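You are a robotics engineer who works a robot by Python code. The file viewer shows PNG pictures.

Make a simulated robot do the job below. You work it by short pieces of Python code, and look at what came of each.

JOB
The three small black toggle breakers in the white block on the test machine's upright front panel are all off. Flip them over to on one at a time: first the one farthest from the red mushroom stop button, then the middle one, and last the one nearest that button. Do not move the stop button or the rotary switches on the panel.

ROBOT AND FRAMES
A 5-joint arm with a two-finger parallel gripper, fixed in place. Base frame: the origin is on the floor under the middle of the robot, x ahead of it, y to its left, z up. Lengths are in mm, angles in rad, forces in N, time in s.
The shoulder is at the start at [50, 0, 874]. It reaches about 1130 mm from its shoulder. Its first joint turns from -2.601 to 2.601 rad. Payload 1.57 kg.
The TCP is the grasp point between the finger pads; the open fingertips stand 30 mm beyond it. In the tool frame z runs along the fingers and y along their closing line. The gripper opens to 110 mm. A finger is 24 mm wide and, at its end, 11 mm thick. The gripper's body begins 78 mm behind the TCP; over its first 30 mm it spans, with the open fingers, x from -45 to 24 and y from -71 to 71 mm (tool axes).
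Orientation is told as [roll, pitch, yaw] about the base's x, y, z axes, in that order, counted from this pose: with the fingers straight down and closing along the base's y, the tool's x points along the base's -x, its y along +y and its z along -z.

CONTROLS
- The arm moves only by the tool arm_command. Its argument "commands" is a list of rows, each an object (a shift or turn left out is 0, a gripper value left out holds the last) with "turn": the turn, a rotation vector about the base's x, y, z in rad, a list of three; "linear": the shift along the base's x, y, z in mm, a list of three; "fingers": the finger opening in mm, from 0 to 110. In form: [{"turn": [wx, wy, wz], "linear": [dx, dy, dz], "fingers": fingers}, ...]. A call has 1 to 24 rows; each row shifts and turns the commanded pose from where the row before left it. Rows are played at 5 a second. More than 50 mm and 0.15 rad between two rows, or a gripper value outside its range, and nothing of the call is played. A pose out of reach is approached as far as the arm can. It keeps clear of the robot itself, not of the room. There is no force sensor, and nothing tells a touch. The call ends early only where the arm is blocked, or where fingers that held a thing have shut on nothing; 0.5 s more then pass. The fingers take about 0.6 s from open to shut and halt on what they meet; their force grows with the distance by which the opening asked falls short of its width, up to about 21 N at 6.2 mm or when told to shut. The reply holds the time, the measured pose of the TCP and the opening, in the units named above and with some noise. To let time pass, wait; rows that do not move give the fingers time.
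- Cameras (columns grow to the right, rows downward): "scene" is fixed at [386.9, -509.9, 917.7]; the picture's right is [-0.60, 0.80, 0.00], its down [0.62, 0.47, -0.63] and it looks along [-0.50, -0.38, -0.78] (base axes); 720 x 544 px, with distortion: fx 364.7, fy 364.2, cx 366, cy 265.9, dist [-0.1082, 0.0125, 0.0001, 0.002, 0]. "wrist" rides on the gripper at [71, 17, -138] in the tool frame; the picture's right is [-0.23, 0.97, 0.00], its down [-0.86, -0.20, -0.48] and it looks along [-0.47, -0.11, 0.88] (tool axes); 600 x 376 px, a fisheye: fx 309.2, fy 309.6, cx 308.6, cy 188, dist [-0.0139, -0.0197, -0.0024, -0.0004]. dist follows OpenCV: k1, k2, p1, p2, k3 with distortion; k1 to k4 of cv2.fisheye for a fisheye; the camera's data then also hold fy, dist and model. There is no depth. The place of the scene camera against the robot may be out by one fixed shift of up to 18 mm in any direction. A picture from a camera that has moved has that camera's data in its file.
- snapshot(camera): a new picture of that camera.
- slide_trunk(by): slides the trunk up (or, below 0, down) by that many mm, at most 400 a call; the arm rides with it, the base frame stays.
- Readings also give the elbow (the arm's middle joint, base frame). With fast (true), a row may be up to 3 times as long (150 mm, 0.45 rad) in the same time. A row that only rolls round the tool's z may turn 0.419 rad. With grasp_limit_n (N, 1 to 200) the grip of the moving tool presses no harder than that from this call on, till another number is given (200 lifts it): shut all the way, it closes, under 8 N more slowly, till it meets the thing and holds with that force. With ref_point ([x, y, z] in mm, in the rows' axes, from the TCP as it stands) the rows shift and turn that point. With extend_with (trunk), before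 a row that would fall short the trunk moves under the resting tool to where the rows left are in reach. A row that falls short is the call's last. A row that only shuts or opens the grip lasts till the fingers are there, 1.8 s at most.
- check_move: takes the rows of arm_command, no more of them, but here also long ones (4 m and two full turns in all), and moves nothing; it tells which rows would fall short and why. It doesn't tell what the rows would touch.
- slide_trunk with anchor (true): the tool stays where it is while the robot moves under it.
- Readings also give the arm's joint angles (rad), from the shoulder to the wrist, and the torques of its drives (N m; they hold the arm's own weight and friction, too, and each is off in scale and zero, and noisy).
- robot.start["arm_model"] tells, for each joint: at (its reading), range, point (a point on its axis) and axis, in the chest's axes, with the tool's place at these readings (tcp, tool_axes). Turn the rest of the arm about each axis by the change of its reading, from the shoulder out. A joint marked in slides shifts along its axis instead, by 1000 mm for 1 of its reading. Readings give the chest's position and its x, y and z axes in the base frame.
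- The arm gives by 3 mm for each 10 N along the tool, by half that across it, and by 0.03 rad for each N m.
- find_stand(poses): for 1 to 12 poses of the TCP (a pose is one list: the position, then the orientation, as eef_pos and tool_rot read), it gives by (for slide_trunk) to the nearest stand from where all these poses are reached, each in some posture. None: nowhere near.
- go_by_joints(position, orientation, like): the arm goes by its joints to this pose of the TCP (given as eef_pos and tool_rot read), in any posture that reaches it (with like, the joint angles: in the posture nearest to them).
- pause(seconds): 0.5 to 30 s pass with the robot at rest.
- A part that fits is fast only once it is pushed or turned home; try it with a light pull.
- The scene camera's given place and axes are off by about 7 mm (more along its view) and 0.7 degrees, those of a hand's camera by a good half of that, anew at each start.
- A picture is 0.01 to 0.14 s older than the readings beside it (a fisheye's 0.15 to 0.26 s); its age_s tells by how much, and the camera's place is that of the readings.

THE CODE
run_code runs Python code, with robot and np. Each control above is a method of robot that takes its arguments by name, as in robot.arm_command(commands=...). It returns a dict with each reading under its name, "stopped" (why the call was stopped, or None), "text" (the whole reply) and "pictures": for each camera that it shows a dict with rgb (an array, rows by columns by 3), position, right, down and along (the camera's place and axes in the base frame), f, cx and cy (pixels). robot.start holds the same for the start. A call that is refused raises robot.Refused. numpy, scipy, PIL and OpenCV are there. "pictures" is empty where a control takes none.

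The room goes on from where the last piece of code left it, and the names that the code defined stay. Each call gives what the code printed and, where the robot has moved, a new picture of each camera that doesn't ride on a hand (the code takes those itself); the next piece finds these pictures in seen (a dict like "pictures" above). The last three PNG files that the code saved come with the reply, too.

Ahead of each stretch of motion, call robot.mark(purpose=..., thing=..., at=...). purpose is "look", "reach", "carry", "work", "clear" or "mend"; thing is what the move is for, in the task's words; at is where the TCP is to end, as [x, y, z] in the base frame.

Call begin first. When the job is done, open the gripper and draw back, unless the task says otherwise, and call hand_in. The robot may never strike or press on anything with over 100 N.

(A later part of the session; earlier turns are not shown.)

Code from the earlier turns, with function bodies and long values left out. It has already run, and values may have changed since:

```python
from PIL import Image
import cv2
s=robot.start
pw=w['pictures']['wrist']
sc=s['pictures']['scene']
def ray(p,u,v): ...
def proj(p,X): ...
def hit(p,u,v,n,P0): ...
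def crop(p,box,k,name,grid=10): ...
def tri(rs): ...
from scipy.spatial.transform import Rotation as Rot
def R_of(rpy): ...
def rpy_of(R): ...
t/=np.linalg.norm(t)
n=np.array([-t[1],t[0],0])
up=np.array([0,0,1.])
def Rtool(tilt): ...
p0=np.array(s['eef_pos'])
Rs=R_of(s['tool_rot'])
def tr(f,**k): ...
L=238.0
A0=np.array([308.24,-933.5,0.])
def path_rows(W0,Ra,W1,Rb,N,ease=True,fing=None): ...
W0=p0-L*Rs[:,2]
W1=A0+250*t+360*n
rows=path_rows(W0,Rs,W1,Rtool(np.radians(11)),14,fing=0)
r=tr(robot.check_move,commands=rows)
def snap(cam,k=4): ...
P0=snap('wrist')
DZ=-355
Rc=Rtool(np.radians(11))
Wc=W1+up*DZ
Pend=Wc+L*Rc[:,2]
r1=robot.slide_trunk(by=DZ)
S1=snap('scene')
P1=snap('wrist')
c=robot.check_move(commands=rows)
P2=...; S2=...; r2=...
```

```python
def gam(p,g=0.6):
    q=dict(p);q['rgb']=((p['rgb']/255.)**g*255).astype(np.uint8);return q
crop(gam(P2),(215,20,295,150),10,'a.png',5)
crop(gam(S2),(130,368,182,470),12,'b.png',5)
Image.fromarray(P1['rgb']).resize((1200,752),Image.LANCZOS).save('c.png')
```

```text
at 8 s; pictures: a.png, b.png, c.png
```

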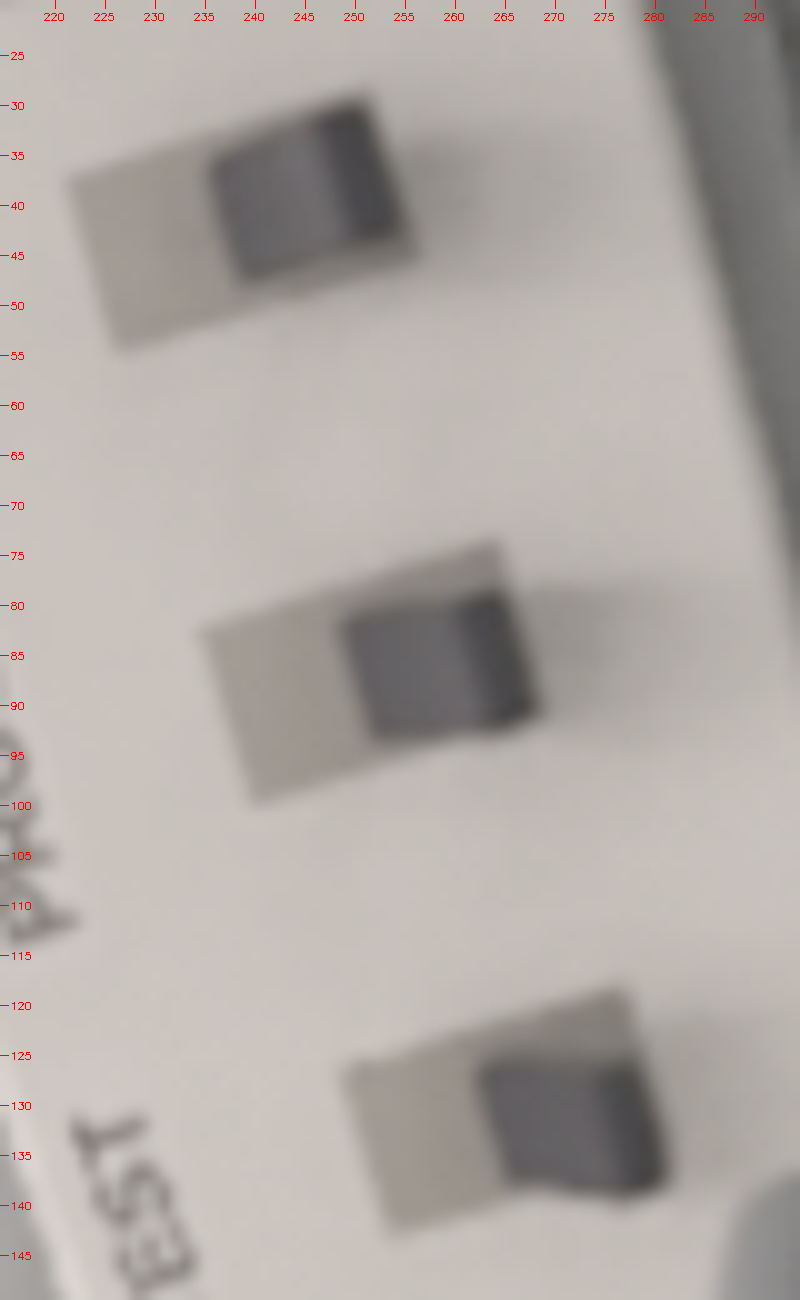

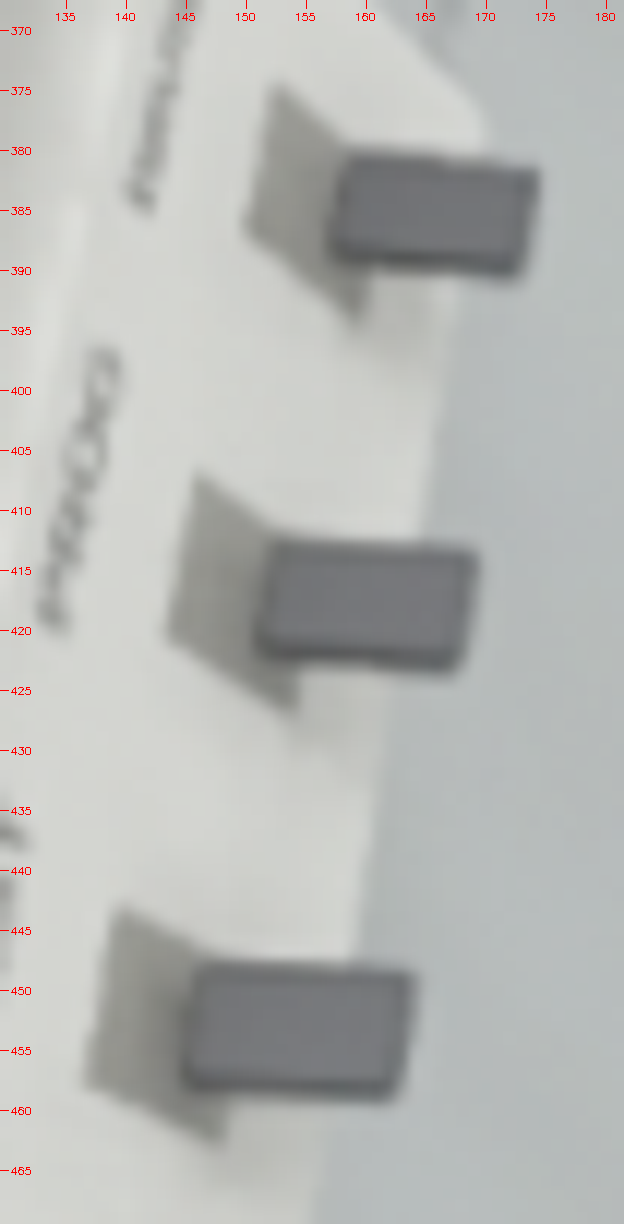

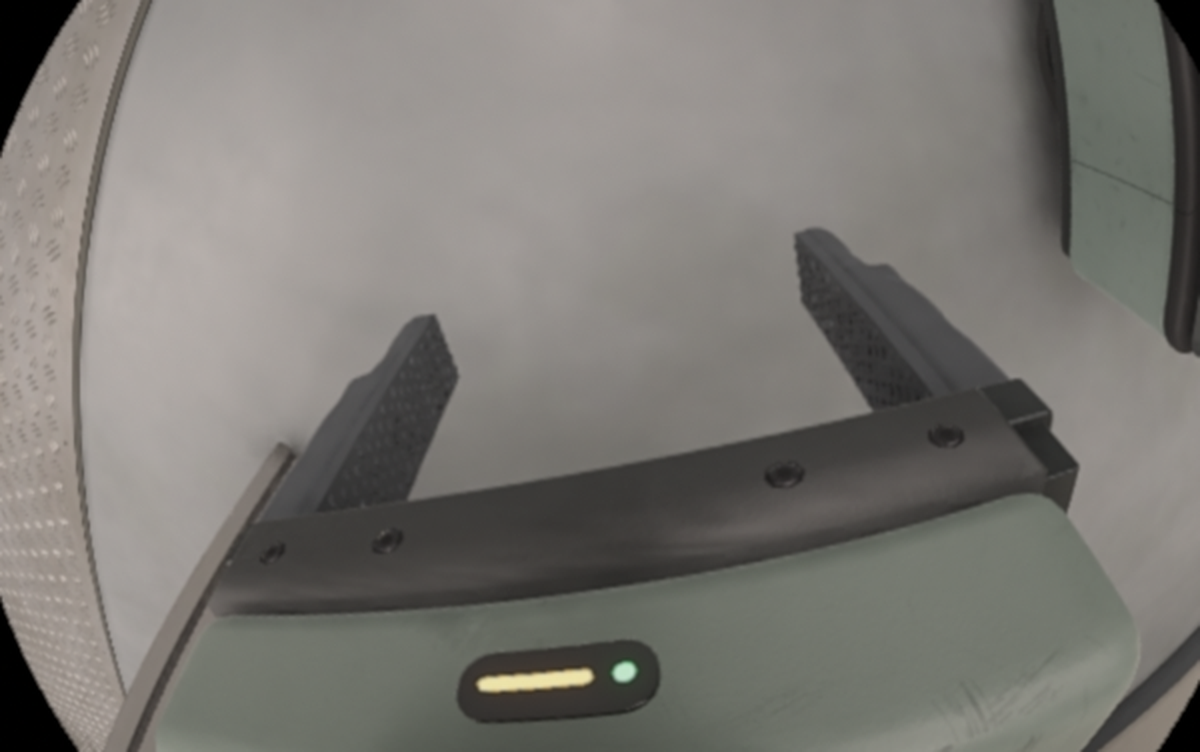

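```python
from scipy.optimize import least_squares
def toolpose(r): return np.array(r['eef_pos'],float),R_of(r['tool_rot'])
# hand-eye nominal
pp,RR=toolpose(s)
he_p=RR.T@(pw['position']-pp); he_R=RR.T@np.stack([pw['right'],pw['down'],pw['along']],1)
def pose_from_cam(P):
    Rcam=np.stack([P['right'],P['down'],P['along']],1)
    R=Rot.from_matrix(Rcam@he_R.T).as_matrix(); return P['position']-R@he_p,R
poses={0:pose_from_cam(P0),1:pose_from_cam(P1),2:pose_from_cam(P2)}
for k in poses: print(poses[k][0],rpy_of(poses[k][1]))
par=dict(sp=([0,0,0],[8,8,8]),sr=([0,0,0],[.012]*3),wp=([0,0,0],[4]*3),wr=([0,0,0],[.007]*3),
 C=([449,-777,495],[100]*3),yaw=([.781],[.1]),pitch=([40],[20]),sw=([8],[10]),sh=([13],[10]),tw=([5.5],[5]),
 tt=([18,-6],[20,20]),tb=([15,-11],[20,20]),root=([0],[10]),pw=([11.5],[1]),fw=([12],[.3]),tz=([30],[.5]),st=([15,3],[5,10]),
 scr=([14,22,44,-85],[10,20,20,20]),cor=([308,-933,590],[100]*3),scw=([335,-935],[100]*2),foot=([310,-933],[100]*2),rt=([-9,28.7],[1,1]))
def pack():
    global keys,x0,sig
    keys=list(par);x0=np.concatenate([par[k][0] for k in keys]).astype(float);sig=np.concatenate([par[k][1] for k in keys])
def unpack(x):
    d={};i=0
    for k in keys:
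        m=len(par[k][0]);d[k]=x[i:i+m] if m>1 else x[i];i+=m
    return d
def scam(d):
    q={k:v for k,v in sc.items() if k!='rgb'};R=Rot.from_rotvec(d['sr']).as_matrix()
    q['position']=sc['position']+d['sp']
    for k in('right','down','along'):q[k]=R@sc[k]
    return q
def wcam(d,pose):
    p,R=pose;q={k:v for k,v in pw.items() if k!='rgb'}
    M=R@Rot.from_rotvec(d['wr']).as_matrix()@he_R
    q['position']=p+R@(he_p+d['wp']);q['right'],q['down'],q['along']=M.T;return q
def pan(d,i,a,o,h):
    tt=np.array([np.cos(d['yaw']),np.sin(d['yaw']),0]);nn=np.array([-tt[1],tt[0],0])
    return d['C']+tt*((2-i)*d['pitch']+a)+nn*o+up*h
def tl(k,v): return poses[k][0]+poses[k][1]@np.array(v,float)
slotW={3:[(221,37.2),(226,54.8),(251.7,28.2),(256.8,45.5)],2:[(234.3,82.4),(239.8,100.2),(264.5,73.3),None],1:[(248.4,126.3),(253.5,143.3),(277.2,117.8),None]}
slotS={3:[(152.4,374),(149.6,386.6),None,(159.7,394.6)],2:[(146,406.5),(143.1,420.7),None,(154.2,427)],1:[(139.3,442.6),(136.3,458),None,(148.2,463.2)]}
togW={3:[(245.7,31.2),(249.5,44.5),(251,29.6),(254.7,42.8),(235.3,35.3),(238.6,48.2)],2:[(260,79.5),(263.8,93),(264.8,78.3),(268.8,91.3),(248.3,81.6),(252,94.3)],1:[(273.5,126.5),(277,140),(278.3,125.3),(282,138.5),(262,126),(265.6,138.5)]}
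togS={3:[(174.5,381.5),(173,390),None,None,(158.3,379.7),(156.5,388.5)],2:[(169.5,413.3),(167.8,423),None,None,(152.2,412.2),(150.4,421.7)],1:[(164.3,448.5),(162.6,458.5),None,None,(146,447.5),(144.3,458)]}
def slotpts(d,i): return [pan(d,i,a*d['sw'],0,h*d['sh']) for a,h in((-1,1),(1,1),(-1,-1),(1,-1))]
def togpts(d,i): return [pan(d,i,a*d['tw'],*oh) for oh in (d['tt'],d['tb'],(0,d['root'])) for a in(-1,1)]
extra=[]
def obs(d):
    O=[];S=scam(d);Wc2=wcam(d,poses[2]);Wc0=wcam(d,poses[0]);Wc1=wcam(d,poses[1])
    for i in(1,2,3):
        for X,a,b in zip(slotpts(d,i),slotW[i],slotS[i]):
            if a:O.append(('slW',Wc2,X,a,.4))
            if b:O.append(('slS',S,X,b,.4))
        for X,a,b in zip(togpts(d,i),togW[i],togS[i]):
            if a:O.append(('tgW',Wc2,X,a,.7))
            if b:O.append(('tgS',S,X,b,.7))
    w,z,fw=d['pw'],d['tz'],d['fw'];sy,sz=d['st']
    for v,uv in[((w,55,z),(396.7,116)),((-w,55,z),(400.3,150)),((w,-55,z),(217.3,156.7)),((-w,-55,z),(229.3,187)),((w,0,z),(309.5,133.5))]:O.append(('padW',Wc0,tl(0,v),uv,.8))
    for v,uv in[((fw,sy,sz),(332.5,154)),((fw,-sy,sz),(276,165.5)),((fw,55+sy,sz),(443,131.5)),((fw,-55-sy,sz),(175,189.5))]:O.append(('stW',Wc0,tl(0,v),uv,1.2))
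    for v,uv in[((-w,-55,z),(406,264.5)),((w,-55,z),(417.5,252)),((-w,55,z),(502.5,319)),((-fw,55+sy,sz),(529.5,306)),((-fw,-55-sy,sz),(397,235.5))]:O.append(('fS0',S,tl(0,v),uv,1.2))
    for v,uv in[((fw,*d['rt']),(222.5,437.3)),((-fw,*d['rt']),(221.3,458)),((fw,-sy,sz),(250.5,431)),((-fw,-sy,sz),(250,453.5))]:O.append(('fS2',S,tl(2,v),uv,1.0))
    O.append(('fS1',S,tl(1,(-w,-55,z)),(387.5,386.3),1.2))
    xs,y1,y2,zs=d['scr']
    for y,a,b in zip((-y2,-y1,y1,y2),[(136,276),(193.5,270),(392,237),(472.5,217.5)],[(421.7,186.7),(444.3,197),(504.5,225.3),(531,238)]):
        O.append(('scW',Wc0,tl(0,(xs,y,zs)),a,1.));O.append(('scS',S,tl(0,(-xs,y,zs)),b,1.5))
    O+=[('cor',S,d['cor'],(143.5,233),1),('cor',Wc0,d['cor'],(83,307.5),1),('scw',S,[*d['scw'],d['cor'][2]],(125.2,244),.7),('scw',Wc0,[*d['scw'],d['cor'][2]],(92.5,320),.8),
        ('foot',S,[*d['foot'],0],(249.5,392.5),1.5),('foot',Wc0,[*d['foot'],0],(195.5,148.5),1.5),('foot',Wc1,[*d['foot'],0],(139.5,221.5),2)]
    for f in extra: O+=f(d)
    return O
def res(x):
    d=unpack(x);return np.concatenate([(proj(c,X)[0]-uv)/sg for _,c,X,uv,sg in obs(d)]+[(x-x0)/sig])
def fit(show=True):
    pack();sol=least_squares(res,x0,x_scale=sig,loss='soft_l1',f_scale=2);d=unpack(sol.x)
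    sd=unpack(np.sqrt(np.diag(np.linalg.inv(sol.jac.T@sol.jac))))
    for k in keys:print(k,np.round(d[k],4),'+-',np.round(sd[k],4))
    if show:
        for nm,c,X,uv,sg in obs(d):
            e=proj(c,X)[0]-uv
            if np.abs(e).max()>1:print(nm,uv,e)
    return d
D=fit()
```

```text
[ 155.9 -568.6  636.4] [-0.    -0.002 -0.   ]
[ 157.466 -569.99   282.26 ] [ 0.002 -0.003 -0.002]
[ 395.245 -667.511  473.255] [-1.378  0.001  0.782]
sp [ -0.336  -0.026 -11.107] +- [2.123 1.344 0.987]
sr [0.    0.003 0.01 ] +- [0.003 0.004 0.003]
wp [-2.8   -0.49  -2.984] +- [0.757 0.461 0.729]
wr [ 0.004 -0.008  0.006] +- [0.003 0.004 0.002]
C [ 449.53  -773.819  491.084] +- [0.706 0.64  0.352]
yaw 0.7876 +- 0.0055
pitch 39.6166 +- 0.1657
sw 7.8515 +- 0.0988
sh 12.8101 +- 0.1132
tw 5.5338 +- 0.1258
tt [18.623 -7.678] +- [0.393 0.249]
tb [ 16.547 -11.648] +- [1.426 0.255]
root 1.217 +- 0.257
pw 11.1152 +- 0.2469
fw 11.887 +- 0.2429
tz 29.8365 +- 0.4721
st [14.067 -7.792] +- [0.373 0.77 ]
scr [ 22.25   24.947  45.376 -86.675] +- [1.014 0.449 0.757 1.149]
cor [ 310.373 -935.878  577.952] +- [1.274 2.601 1.503]
scw [ 336.921 -938.322] +- [1.101 2.382]
foot [ 313.286 -936.76 ] +- [3.012 3.281]
rt [-9.143 29.033] +- [0.917 0.828]
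tgW (273.5, 126.5) [0.166 1.137]
tgS (146, 447.5) [-1.696 -0.042]
tgW (265.6, 138.5) [-0.043 -1.362]
tgS (144.3, 458) [-1.746 -0.098]
tgS (152.2, 412.2) [-1.656 -0.089]
tgS (150.4, 421.7) [-1.592 -0.03 ]
tgS (158.3, 379.7) [-1.64   0.122]
tgS (156.5, 388.5) [-1.531  0.046]
padW (309.5, 133.5) [-4.881  1.409]
stW (276, 165.5) [-1.696  0.55 ]
stW (175, 189.5) [ 1.34  -0.239]
foot (195.5, 148.5) [0.411 1.38 ]
at 8 s; pictures: none, as the robot has not moved
```

```python
am=s['arm_model']
def FK(q,chz):
    T=np.eye(4)
    for i in range(7):
        ax=np.array(am['axis'][i],float)
        if not ax.any():continue
        ax/=np.linalg.norm(ax);dq=q[i]-am['at'][i];M=np.eye(4)
        if am['slides'][i]:M[:3,3]=ax*dq*1000
        else:
            R=Rot.from_rotvec(ax*dq).as_matrix();p=np.array(am['point'][i]);M[:3,:3]=R;M[:3,3]=p-R@p
        T=T@M
    return T[:3,:3]@am['tcp']+T[:3,3]+[0,0,chz],T[:3,:3]@np.array(am['tool_axes']).T
for r,cz in((s,873.3),(r1,518.3),(r2,518.3)):
    p,R=FK(r['joint angles'],cz);print(p,rpy_of(R),r['eef_pos'])
def avgpose(k=12):
    ps=[pose_from_cam(robot.snapshot(camera='wrist')['pictures']['wrist']) for _ in range(k)]
    P=np.array([p for p,_ in ps]);R=Rot.from_matrix([r for _,r in ps]).mean().as_matrix()
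    print('avg',P.mean(0),P.std(0),rpy_of(R));return P.mean(0),R
a=avgpose()
```

```text
[ 157.405 -567.895  635.5  ] [0.    0.    0.002] [155.9, -568.6, 636.4]
[ 156.453 -569.092  280.5  ] [ 0.  0. -0.] [157.4, -569.5, 279.9]
[ 396.824 -668.064  473.398] [-1.38   0.002  0.779] [396.6, -668.2, 471.6]
avg [ 395.245 -667.511  473.255] [0. 0. 0.] [-1.378  0.001  0.782]
at 8 s; pictures: none, as the robot has not moved
```

```python
poses={0:(np.array([156.8,-568.4,635.6]),R_of([0,-.0005,0])),1:(np.array([156.9,-568.8,280.7]),R_of([0,-.0005,0])),2:(np.array([396.6,-667.9,473.1]),R_of([-1.3795,.001,.7805]))}
par['root']=([2,1],[10,10])
def togpts(d,i): return [pan(d,i,a*d['tw'],*oh) for oh in (d['tt'],d['tb'],d['root']) for a in(-1,1)]
_obs=obs
def obs(d): return [o for o in _obs(d) if o[3]!=(309.5,133.5)]
D=fit()
WZ=poses[2][0][2]-L*poses[2][1][2,2];print('WZ',WZ)
ROLL=0.05
def plan(d,i,o,h,a=0):
    # pose whose upper fingertip edge (tool [0,-11,30]) is at panel coords (a,o,h) of toggle i
    X=pan(d,i,a,o,h);lo,hi=-.3,.8
    for _ in range(40):
        m=(lo+hi)/2;R=Rtool(m)@Rot.from_rotvec([0,0,ROLL]).as_matrix()
        W=X-R@np.array([0,-11,L+30])
        if W[2]>WZ:hi=m
        else:lo=m
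    return W,R
def IK(W,R,q0=None):
    q0=np.array(q0 if q0 is not None else r2['joint angles']);idx=[0,3,4,5,6]
    def f(x):
        q=q0.copy();q[idx]=x;p,Rq=FK(q,WZ-.2);return np.r_[(p-W-L*R[:,2])/200,Rot.from_matrix(Rq@R.T).as_rotvec()]
    return least_squares(f,q0[idx]).x
for i in(1,2,3):
    for o,h in((30,-18),(8,-18),(9,2),(30,-5)):
        W,R=plan(D,i,o,h);print(i,o,h,W+L*R[:,2],np.degrees(np.arcsin(-R[2,2])).round(1),IK(W,R))
```

```text
sp [  2.217  -0.655 -11.293] +- [2.158 1.365 0.991]
sr [0.001 0.005 0.006] +- [0.003 0.004 0.003]
wp [-2.602 -0.361 -3.242] +- [0.759 0.467 0.736]
wr [ 0.003 -0.008  0.007] +- [0.003 0.004 0.002]
C [ 450.457 -774.184  490.931] +- [0.709 0.642 0.35 ]
yaw 0.7849 +- 0.0052
pitch 39.5789 +- 0.1653
sw 7.8296 +- 0.0982
sh 12.8084 +- 0.1127
tw 5.5275 +- 0.1227
tt [18.944 -7.647] +- [0.39  0.249]
tb [ 16.808 -11.614] +- [1.41  0.254]
root [2.517 1.495] +- [0.383 0.248]
pw 11.0458 +- 0.2546
fw 11.9215 +- 0.2413
tz 29.6808 +- 0.4936
st [14.163 -7.925] +- [0.382 0.774]
scr [ 22.118  25.114  45.676 -86.601] +- [1.021 0.454 0.766 1.16 ]
cor [ 310.801 -935.564  577.514] +- [1.276 2.595 1.498]
scw [ 337.329 -938.07 ] +- [1.103 2.374]
foot [ 312.49  -935.655] +- [3.014 3.281]
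rt [-9.042 28.8  ] +- [0.914 0.817]
tgW (273.5, 126.5) [0.189 1.156]
stW (276, 165.5) [-2.121  0.731]
stW (175, 189.5) [ 1.119 -0.061]
fS1 (387.5, 386.3) [ 1.082 -0.268]
foot (195.5, 148.5) [0.385 1.178]
WZ 518.3513301466414
1 30 -18 [ 435.368 -702.136  468.476] 12.1 [ 1.18   0.061  1.058 -0.441 -2.621]
1 8 -18 [ 450.917 -717.699  468.476] 12.1 [ 1.166  0.081  1.043 -0.429 -2.604]
1 9 2 [ 450.509 -717.293  486.11 ] 7.8 [ 1.168  0.078  1.217 -0.401 -2.764]
1 30 -5 [ 435.548 -702.317  479.932] 9.3 [ 1.181  0.059  1.166 -0.422 -2.719]
2 30 -18 [ 407.369 -730.109  468.476] 12.1 [ 1.241  0.077  1.115 -0.495 -2.684]
2 8 -18 [ 422.918 -745.673  468.476] 12.1 [ 1.225  0.097  1.101 -0.481 -2.669]
2 9 2 [ 422.51  -745.267  486.11 ] 7.8 [ 1.228  0.094  1.26  -0.458 -2.811]
2 30 -5 [ 407.549 -730.291  479.932] 9.3 [ 1.242  0.075  1.213 -0.479 -2.772]
3 30 -18 [ 379.37  -758.083  468.476] 12.1 [ 1.299  0.096  1.157 -0.548 -2.733]
3 8 -18 [ 394.919 -773.647  468.476] 12.1 [ 1.282  0.115  1.145 -0.532 -2.719]
3 9 2 [ 394.511 -773.241  486.11 ] 7.8 [ 1.285  0.112  1.291 -0.512 -2.846]
3 30 -5 [ 379.55  -758.265  479.932] 9.3 [ 1.3    0.094  1.248 -0.534 -2.811]
at 8 s; pictures: none, as the robot has not moved
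```

```python
Rcur=Rc.copy();Wcur=poses[2][0]-L*Rcur[:,2];Wcur[2]=WZ
def rows_through(wps):
    rows=[];W,R=Wcur,Rcur
    for W2,R2,N in wps:
        rows+=path_rows(W,R,W2,R2,N,ease=N>2);W,R=W2,R2
    return rows,W,R
def go(wps,purpose,thing):
    global Wcur,Rcur
    rows,W,R=rows_through(wps)
    c=robot.check_move(commands=rows)
    if 'every row' not in c['text']:print(c['text']);return
    robot.mark(purpose=purpose,thing=thing,at=(W+L*R[:,2]).round(1).tolist())
    r=robot.arm_command(commands=rows);Wcur,Rcur=W,R
    print('want',W+L*R[:,2],'read',r['eef_pos'],'FK',FK(r['joint angles'],WZ-.2)[0],r['joint angles'],r['joint torques'],r['width'],r['stopped'])
    return r
def overlay(S,P,d,name,pose=None):
    pose=pose or (Wcur+L*Rcur[:,2],Rcur);out=[]
    for p,c,box,k in((S,scam(d),(110,360,220,485),7),(P,wcam(d,pose),(195,25,370,200),5)):
        a=crop(gam(p,.75),box,k,'tmp.jpg')
        pts=[(X,(0,255,0)) for i in(1,2,3) for X in slotpts(d,i)]+[(X,(255,255,0)) for i in(1,2,3) for X in togpts(d,i)]+[(pose[0]+pose[1]@np.array(v),(0,255,255)) for v in((12,-9,28.8),(-12,-9,28.8),(12,-14.2,-8),(-12,-14.2,-8))]
        for X,col in pts:
            u,v=proj(c,X)[0];cv2.circle(a,(int((u-box[0]+.5)*k),int((v-box[1]+.5)*k)),2,col,-1)
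        out.append(a)
    Image.fromarray(np.hstack(out)).save(name)
N1='the toggle breaker farthest from the red stop button'
r3=go([(*plan(D,1,8,-18),6)],'reach',N1)
S3=snap('scene');P3=snap('wrist');overlay(S3,P3,D,'a.png')
Image.fromarray(P3['rgb']).resize((1200,752),Image.LANCZOS).save('b.png')
```

```text
want [ 450.917 -717.699  468.476] read [450.5, -716.8, 467.7] FK [ 451.939 -716.454  469.045] [1.162, 0.0, 0.0, 0.08, 1.04, -0.421, -2.601] [-0.03, 0.04, 0.11, 0.59, 0.55, 0.66, -0.05] 0.1 None
at 9 s; pictures: scene, a.png, b.png
```

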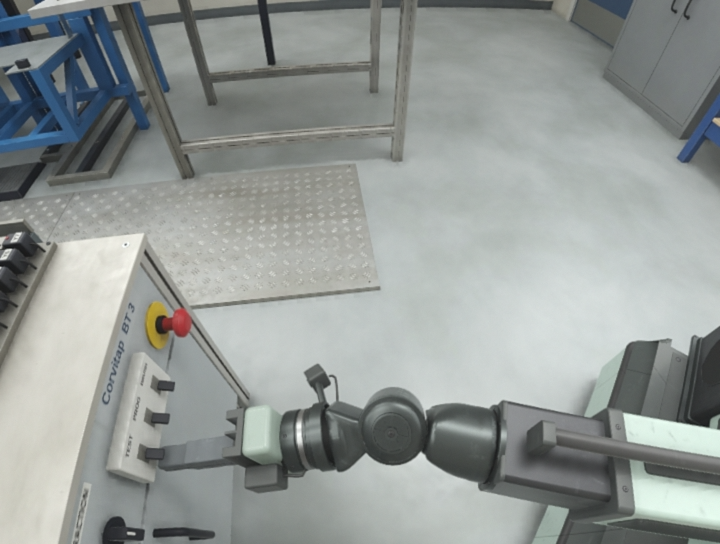

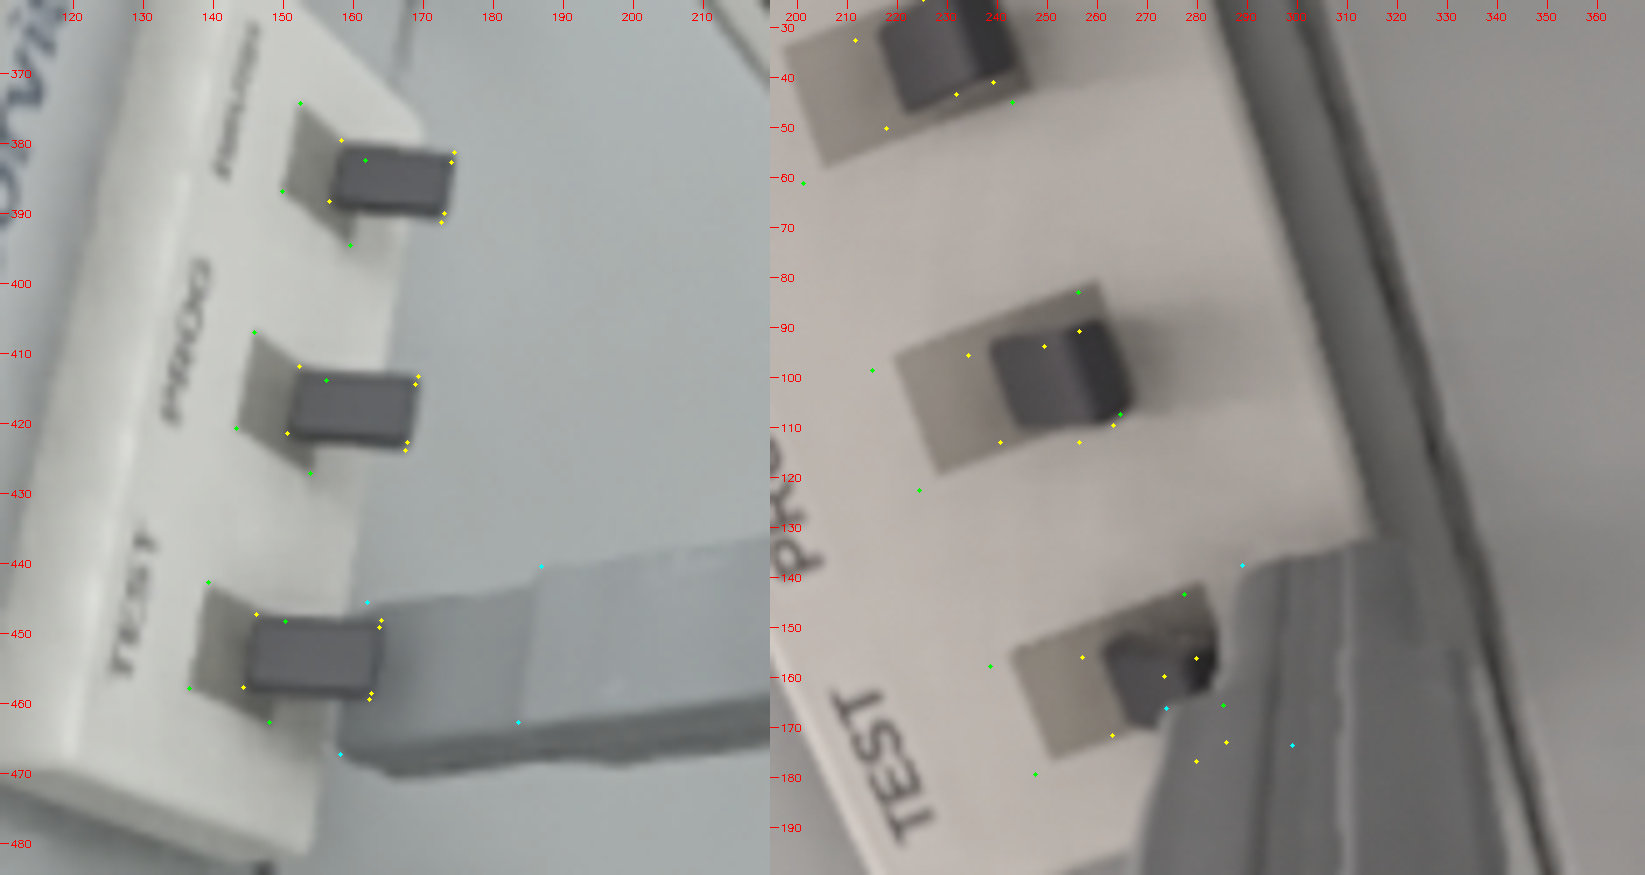

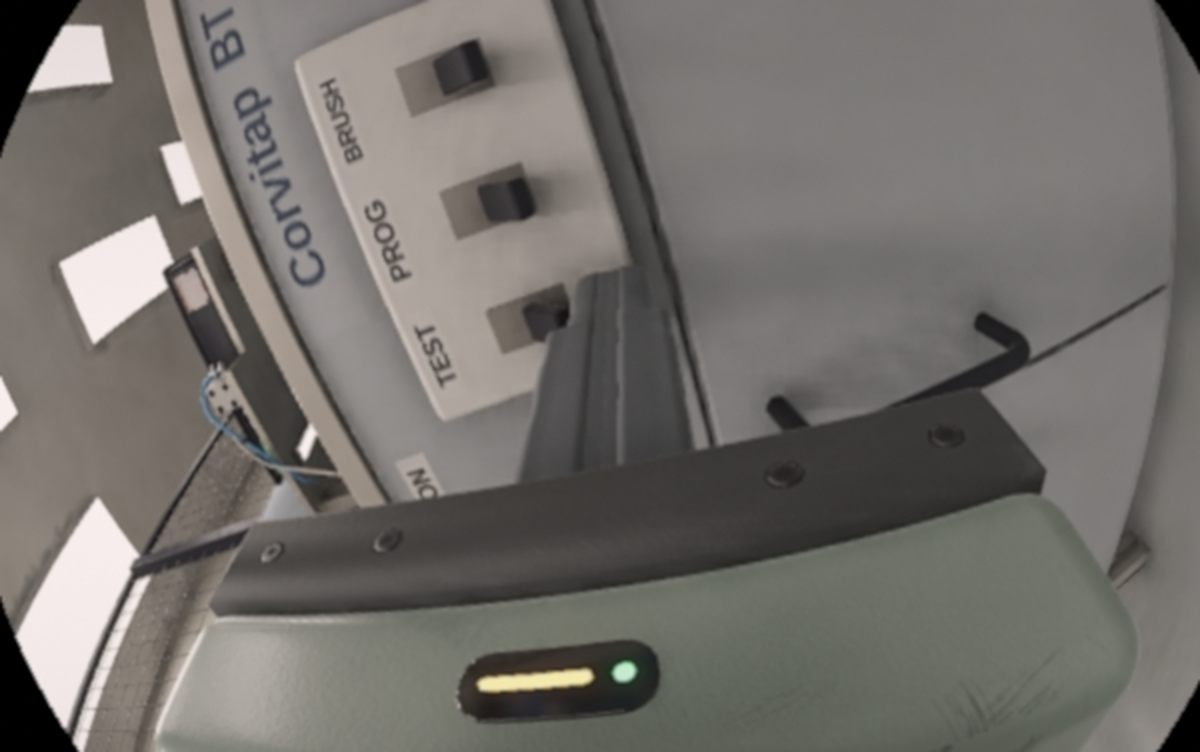

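```python
P3b=snap('wrist');S3b=snap('scene')
print(P3['age_s'],P3b['age_s'],np.abs(P3b['rgb'].astype(int)-P3['rgb']).mean())
pc=pose_from_cam(P3b);print(pc[0],rpy_of(pc[1]),r3['tool_rot'],rpy_of(Rcur),rpy_of(FK(r3['joint angles'],WZ)[1]))
overlay(S3b,P3b,D,'a.png',FK(r3['joint angles'],WZ-.2))
crop(gam(P3b),(190,15,300,185),8,'b.png',5)
```

```text
0.168 0.168 0.42101654846335695
[ 449.622 -716.718  469.849] [-1.362 -0.048  0.769] [-1.363, -0.046, 0.765] [-1.359 -0.049  0.771] [-1.362 -0.048  0.767]
at 9 s; pictures: a.png, b.png
```

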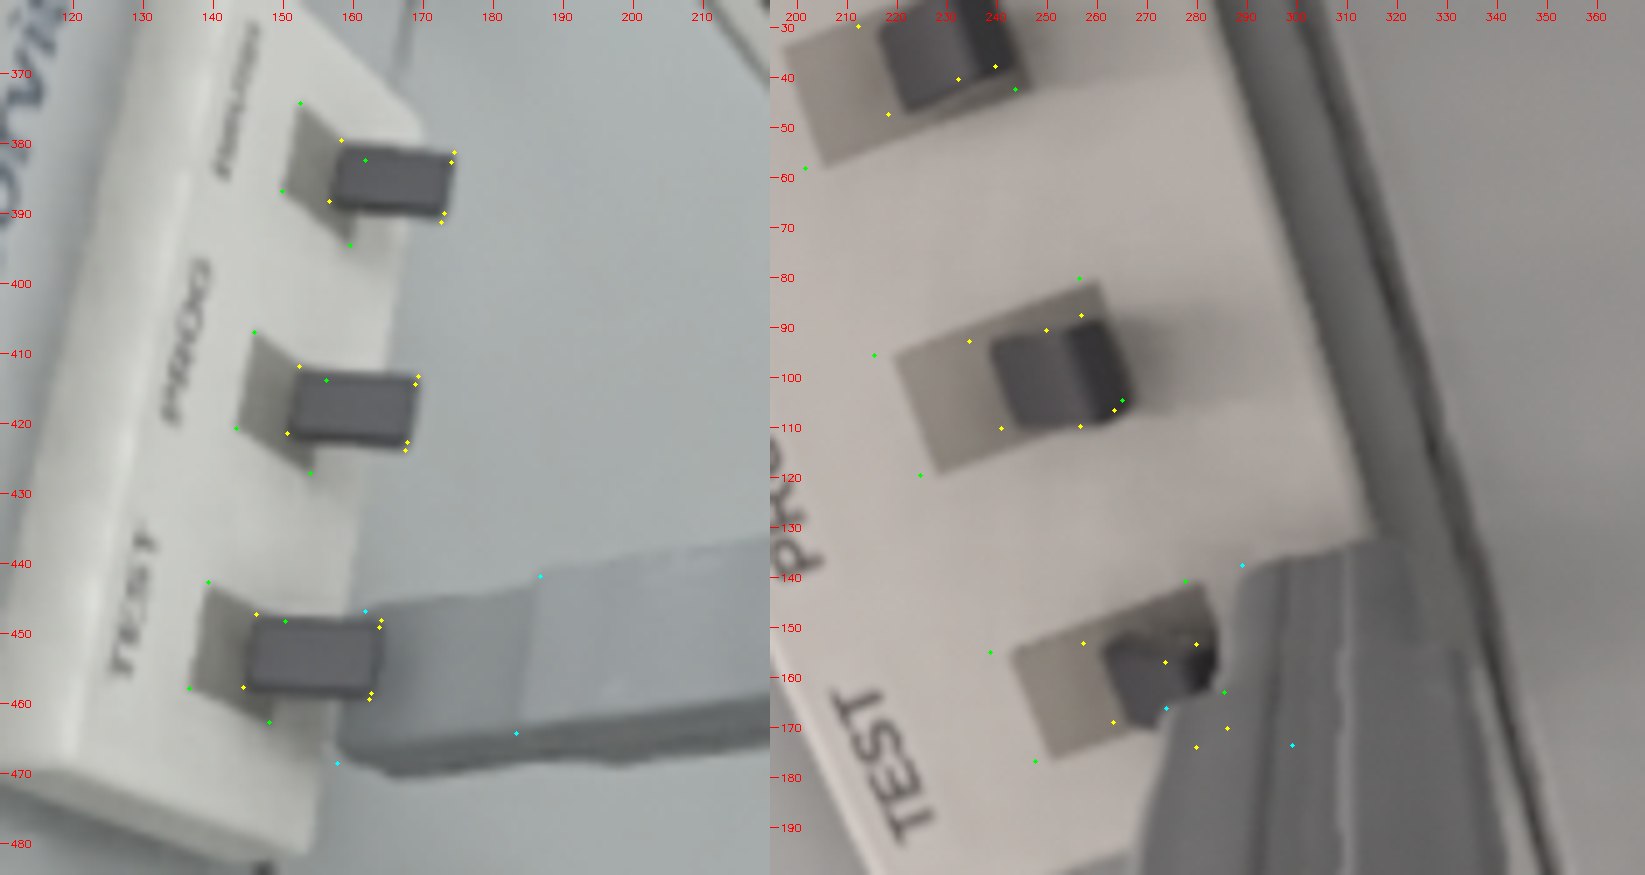

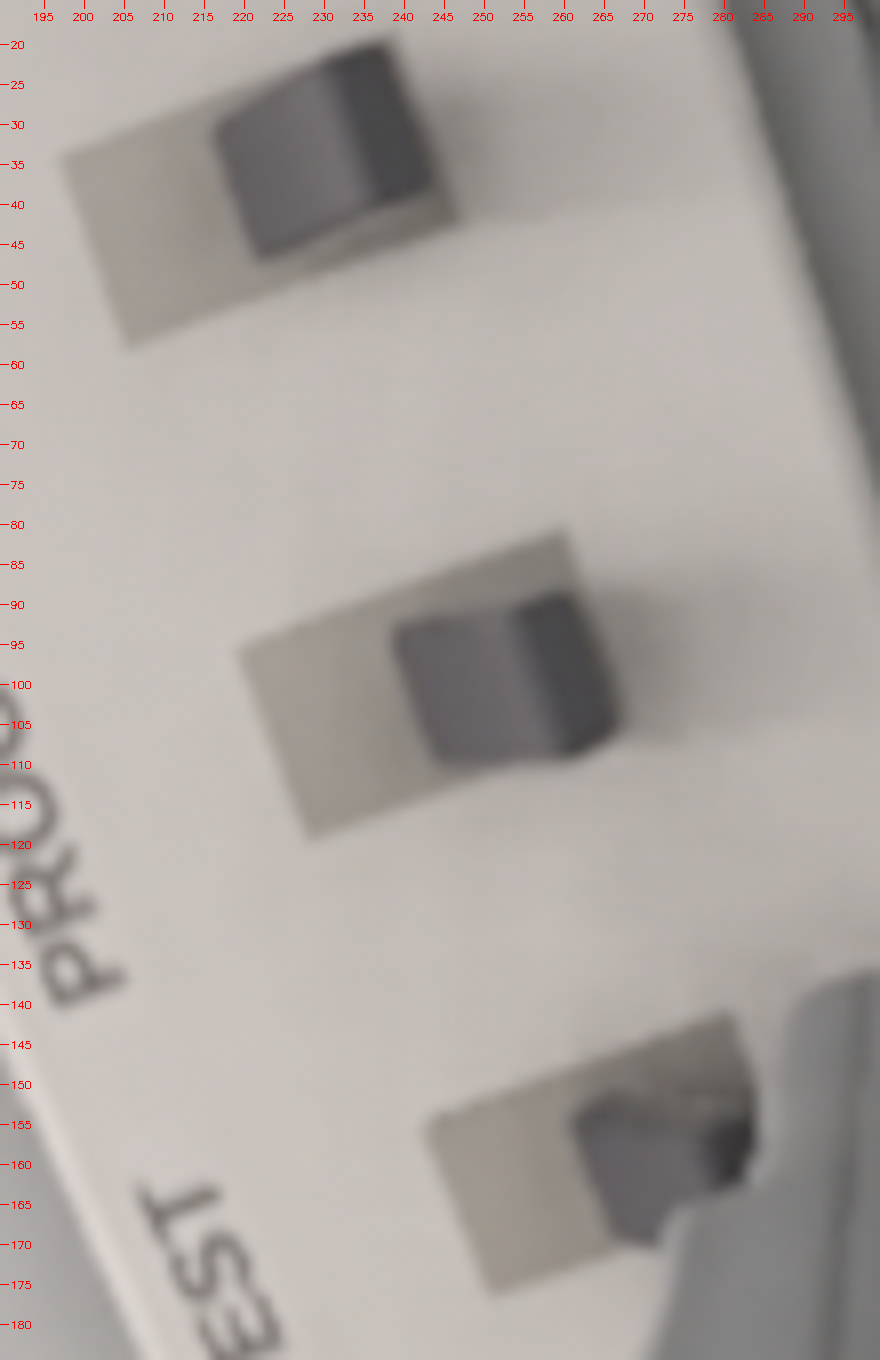

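```python
poses[3]=(np.array([450.8,-716.9,468.8]),R_of([-1.362,-.048,.767]))
par['d3']=([0]*6,[1,1,1,.003,.003,.003]);par['d2']=([0]*6,[2.5,2.5,2.5,.01,.01,.01])
def pert(pose,e): return pose[0]+e[:3],Rot.from_rotvec(e[3:]).as_matrix()@pose[1]
sl3={3:[(196.7,33.8),(205.3,58.3),None,(247.4,42.5)],2:[(219,95.6),(228.2,119.7),(260.2,80.2),None],1:[(242.2,154.8),(251.2,176.7),(281.2,140.5),None]}
tg3={3:[(229.5,22.3),(236,40.7),(237.6,19.2),(244,38),(216,29.8),(221.8,47.3)],2:[(253.2,90.5),(260,109.6),(260.6,88),(267.6,106),(238.2,92.8),(244.6,110.2)],1:[(276.5,156.5),None,(283,153.5),None,(261,153.3),(267,169.8)]}
def ex3(d):
    O=[];p3=pert(poses[3],d['d3']);W=wcam(d,p3);S=scam(d)
    for i in(1,2,3):
        for X,a in zip(slotpts(d,i),sl3[i]):
            if a:O.append(('sl3',W,X,a,.4))
        for X,a in zip(togpts(d,i),tg3[i]):
            if a:O.append(('tg3',W,X,a,.7))
    fw=d['fw'];sy,sz=d['st']
    for v,uv in[((-fw,*d['rt']),(157.6,466.3)),((fw,-sy,sz),(186,441)),((-fw,-sy,sz),(183,463))]:O.append(('fS3',S,p3[0]+p3[1]@np.array(v),uv,1.0))
    return O
extra[:]=[ex3]
def obs(d):
    W2=wcam(d,pert(poses[2],d['d2']))
    return [(o[0],W2,*o[2:]) if o[0] in('slW','tgW') else o for o in _obs(d) if o[3]!=(309.5,133.5)]
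D=fit()
def pancoord(d,i,X):
    tt=np.array([np.cos(d['yaw']),np.sin(d['yaw']),0]);nn=np.array([-tt[1],tt[0],0]);v=X-pan(d,i,0,0,0);return np.array([v@tt,v@nn,v[2]])
p3=pert(poses[3],D['d3'])
print('edge now',pancoord(D,1,p3[0]+p3[1]@[0,-11,30]),'cmd',pancoord(D,1,Wcur+Rcur@[0,-11,L+30]))
# finger back profile from the wrist picture
W=wcam(D,(np.zeros(3),np.eye(3)))
for uv in[(298,135.7),(292,137.3),(289,140),(287.3,147),(285,160),(276,165.5),(322,133),(325,145),(328,153)]:print(uv,hit(W,*uv,[1,0,0],[12,0,0]))
```

```text
sp [  2.204  -0.776 -11.555] +- [2.141 1.352 0.964]
sr [0.002 0.006 0.006] +- [0.003 0.004 0.003]
wp [-2.466 -0.501 -3.114] +- [0.745 0.465 0.728]
wr [ 0.003 -0.009  0.006] +- [0.003 0.004 0.002]
C [ 450.514 -774.872  489.321] +- [0.717 0.854 0.927]
yaw 0.7848 +- 0.0049
pitch 39.7496 +- 0.1734
sw 7.8935 +- 0.0706
sh 12.8912 +- 0.0861
tw 5.5434 +- 0.0832
tt [18.966 -7.442] +- [0.369 0.174]
tb [ 16.953 -11.61 ] +- [0.879 0.178]
root [2.659 1.537] +- [0.348 0.151]
pw 11.047 +- 0.2559
fw 11.872 +- 0.2222
tz 29.727 +- 0.4814
st [14.192 -7.68 ] +- [0.36  0.727]
scr [ 22.309  25.046  45.562 -86.627] +- [0.985 0.447 0.754 1.142]
cor [ 310.868 -934.835  577.637] +- [1.286 2.729 1.644]
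scw [ 337.358 -937.32 ] +- [1.121 2.502]
foot [ 312.745 -935.081] +- [2.996 3.241]
rt [-9.166 28.681] +- [0.883 0.792]
d3 [-0.178 -0.12   0.672  0.    -0.001 -0.001] +- [0.597 0.677 0.905 0.003 0.003 0.003]
d2 [-0.951  0.761 -1.055  0.004  0.001 -0.005] +- [1.037 0.901 1.161 0.006 0.006 0.007]
stW (276, 165.5) [-2.098  0.717]
stW (175, 189.5) [ 1.163 -0.151]
foot (195.5, 148.5) [0.309 1.02 ]
edge now [  0.406   9.238 -15.294] cmd [  0.274   8.532 -16.39 ]
(298, 135.7) [12.    -3.54  28.576]
(292, 137.3) [12.    -7.111 28.174]
(289, 140) [12.    -8.688 24.638]
(287.3, 147) [12.    -8.959 13.868]
(285, 160) [12.    -8.954 -3.442]
(276, 165.5) [ 12.    -13.102  -7.696]
(322, 133) [12.    10.499 23.944]
(325, 145) [12.    11.307  4.654]
(328, 153) [12.    12.235 -6.38 ]
at 9 s; pictures: none, as the robot has not moved
```

```python
ARC=[(8,-13),(9.6,-9),(10.6,-5),(10.6,-1),(10,2.5)]
r4=go([(*plan(D,1,o,h),1) for o,h in ARC],'work',N1)
S4=snap('scene');P4=snap('wrist');overlay(S4,P4,D,'a.png',FK(r4['joint angles'],WZ))
```

```text
want [ 449.965 -717.135  485.13 ] read [450.9, -716.7, 483.4] FK [ 452.372 -717.735  483.397] [1.164, 0.0, 0.0, 0.079, 1.183, -0.398, -2.735] [0.23, 0.04, 0.1, 0.51, 1.05, 0.9, 0.01] 0.1 None
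at 11 s; pictures: scene, a.png
```

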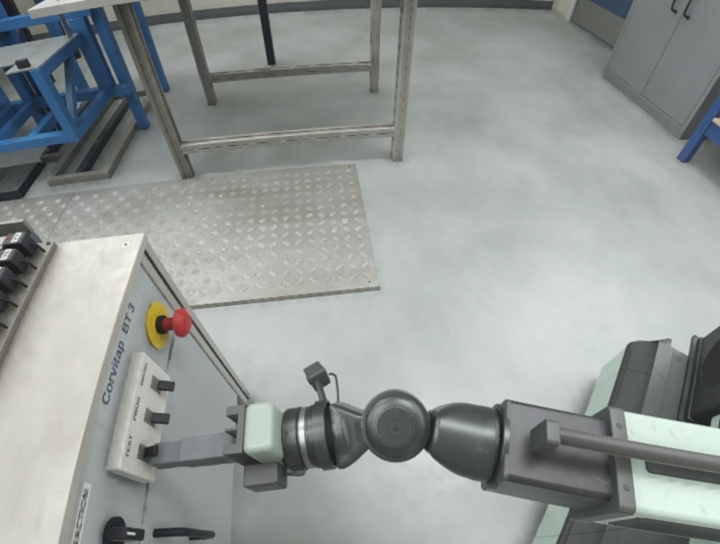

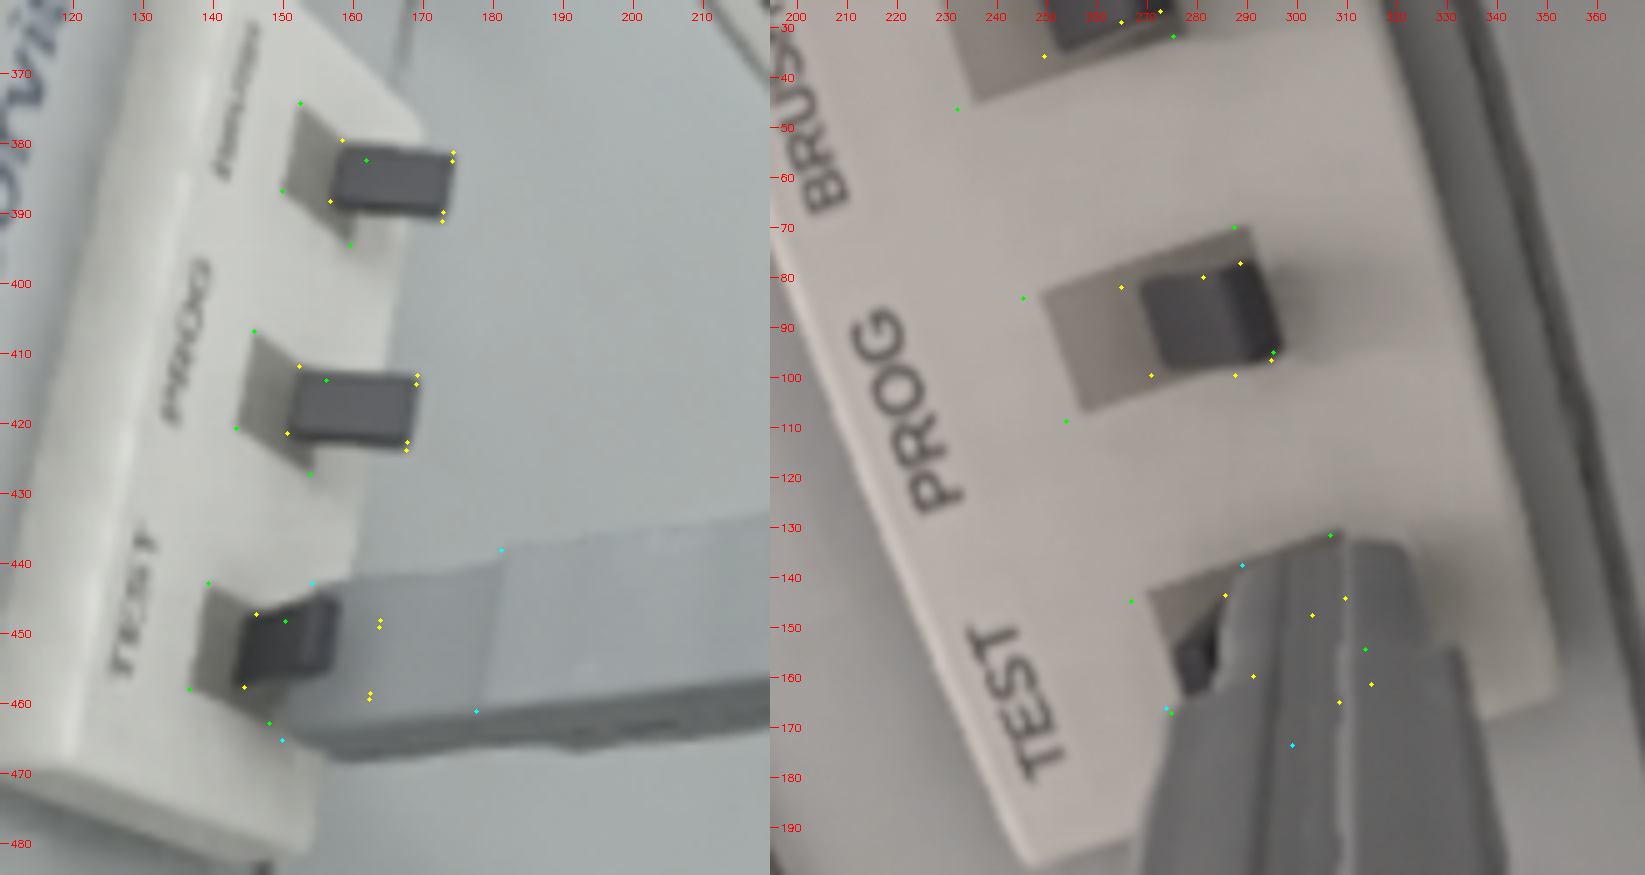

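```python
def lever(d,i,dang,piv=(1.5,-0.3)):
    c,sn=np.cos(dang),np.sin(dang);M=np.array([[c,-sn],[sn,c]]);piv=np.array(piv)
    return [pan(d,i,a*d['tw'],*(piv+M@(np.array(oh)-piv))) for oh in (d['tt'],d['tb'],d['root']) for a in(-1,1)]
for ang in(35,45,50,55,60,65):
    print(ang,proj(scam(D),lever(D,1,np.radians(ang))).round(1).tolist())
print('mirror',proj(scam(D),[pan(D,1,a*D['tw'],oh[0],-oh[1]) for oh in(D['tb'],D['tt']) for a in(-1,1)]).round(1).tolist())
crop(gam(S4,.5),(130,432,175,472),20,'a.png',5)
```

```text
35 [[160.1, 445.8], [158.6, 456.3], [162.6, 446.7], [161.1, 457.1], [144.9, 447.3], [143.2, 457.8]]
45 [[158.0, 445.2], [156.4, 455.7], [161.1, 446.0], [159.6, 456.5], [144.6, 447.4], [142.9, 457.8]]
50 [[156.7, 444.9], [155.1, 455.5], [160.2, 445.7], [158.6, 456.2], [144.5, 447.4], [142.8, 457.8]]
55 [[155.4, 444.6], [153.8, 455.3], [159.1, 445.4], [157.5, 455.9], [144.4, 447.4], [142.6, 457.9]]
60 [[154.0, 444.4], [152.3, 455.0], [157.9, 445.1], [156.3, 455.7], [144.3, 447.4], [142.5, 457.9]]
65 [[152.5, 444.2], [150.8, 454.9], [156.6, 444.8], [155.0, 455.4], [144.2, 447.5], [142.4, 457.9]]
mirror [[154.3, 444.3], [152.7, 454.9], [157.9, 445.1], [156.2, 455.7]]
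at 11 s; pictures: a.png
```

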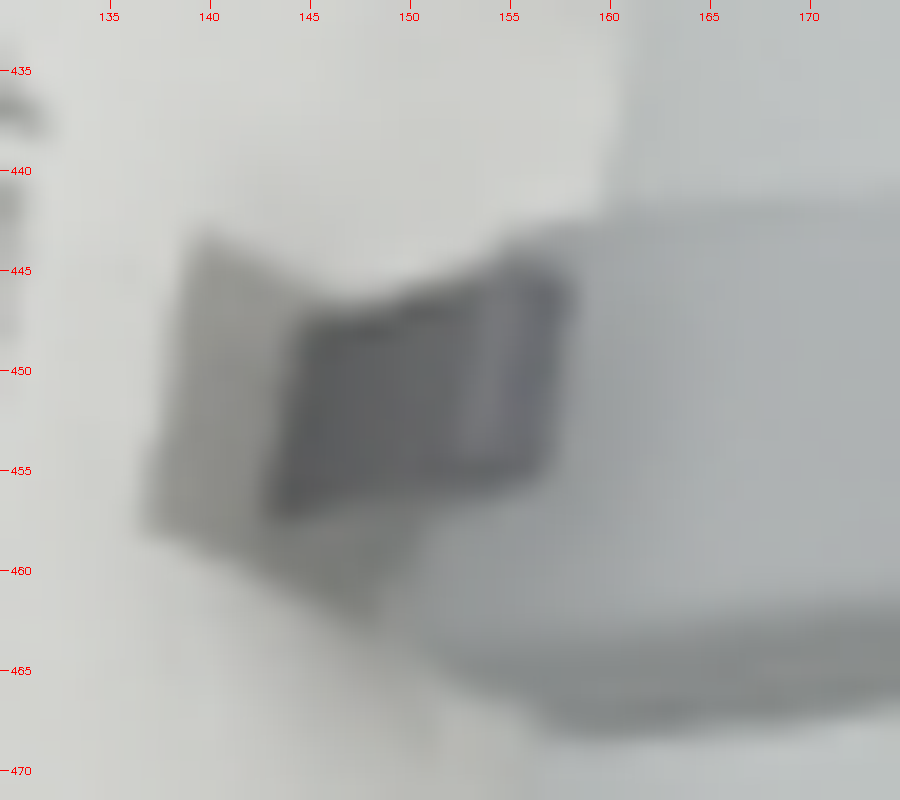

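```python
N2='the middle toggle breaker'
HOP=[(37,13,-6),(30,13,-15),(19,11,-19.5),(8,9,-19.5),(0,8,-18)]
r5=go([(*plan(D,2,o,h,a),1) for a,o,h in HOP],'reach',N2)
S5=snap('scene');P5=snap('wrist');overlay(S5,P5,D,'a.png',FK(r5['joint angles'],WZ))
```

```text
want [ 422.957 -746.341  467.058] read [425.2, -747.1, 467.0] FK [ 425.11  -745.774  467.551] [1.222, 0.0, 0.0, 0.098, 1.091, -0.48, -2.658] [-0.41, 0.05, 0.1, 0.14, 0.55, 0.58, -0.01] 0.1 None
at 12 s; pictures: scene, a.png
```

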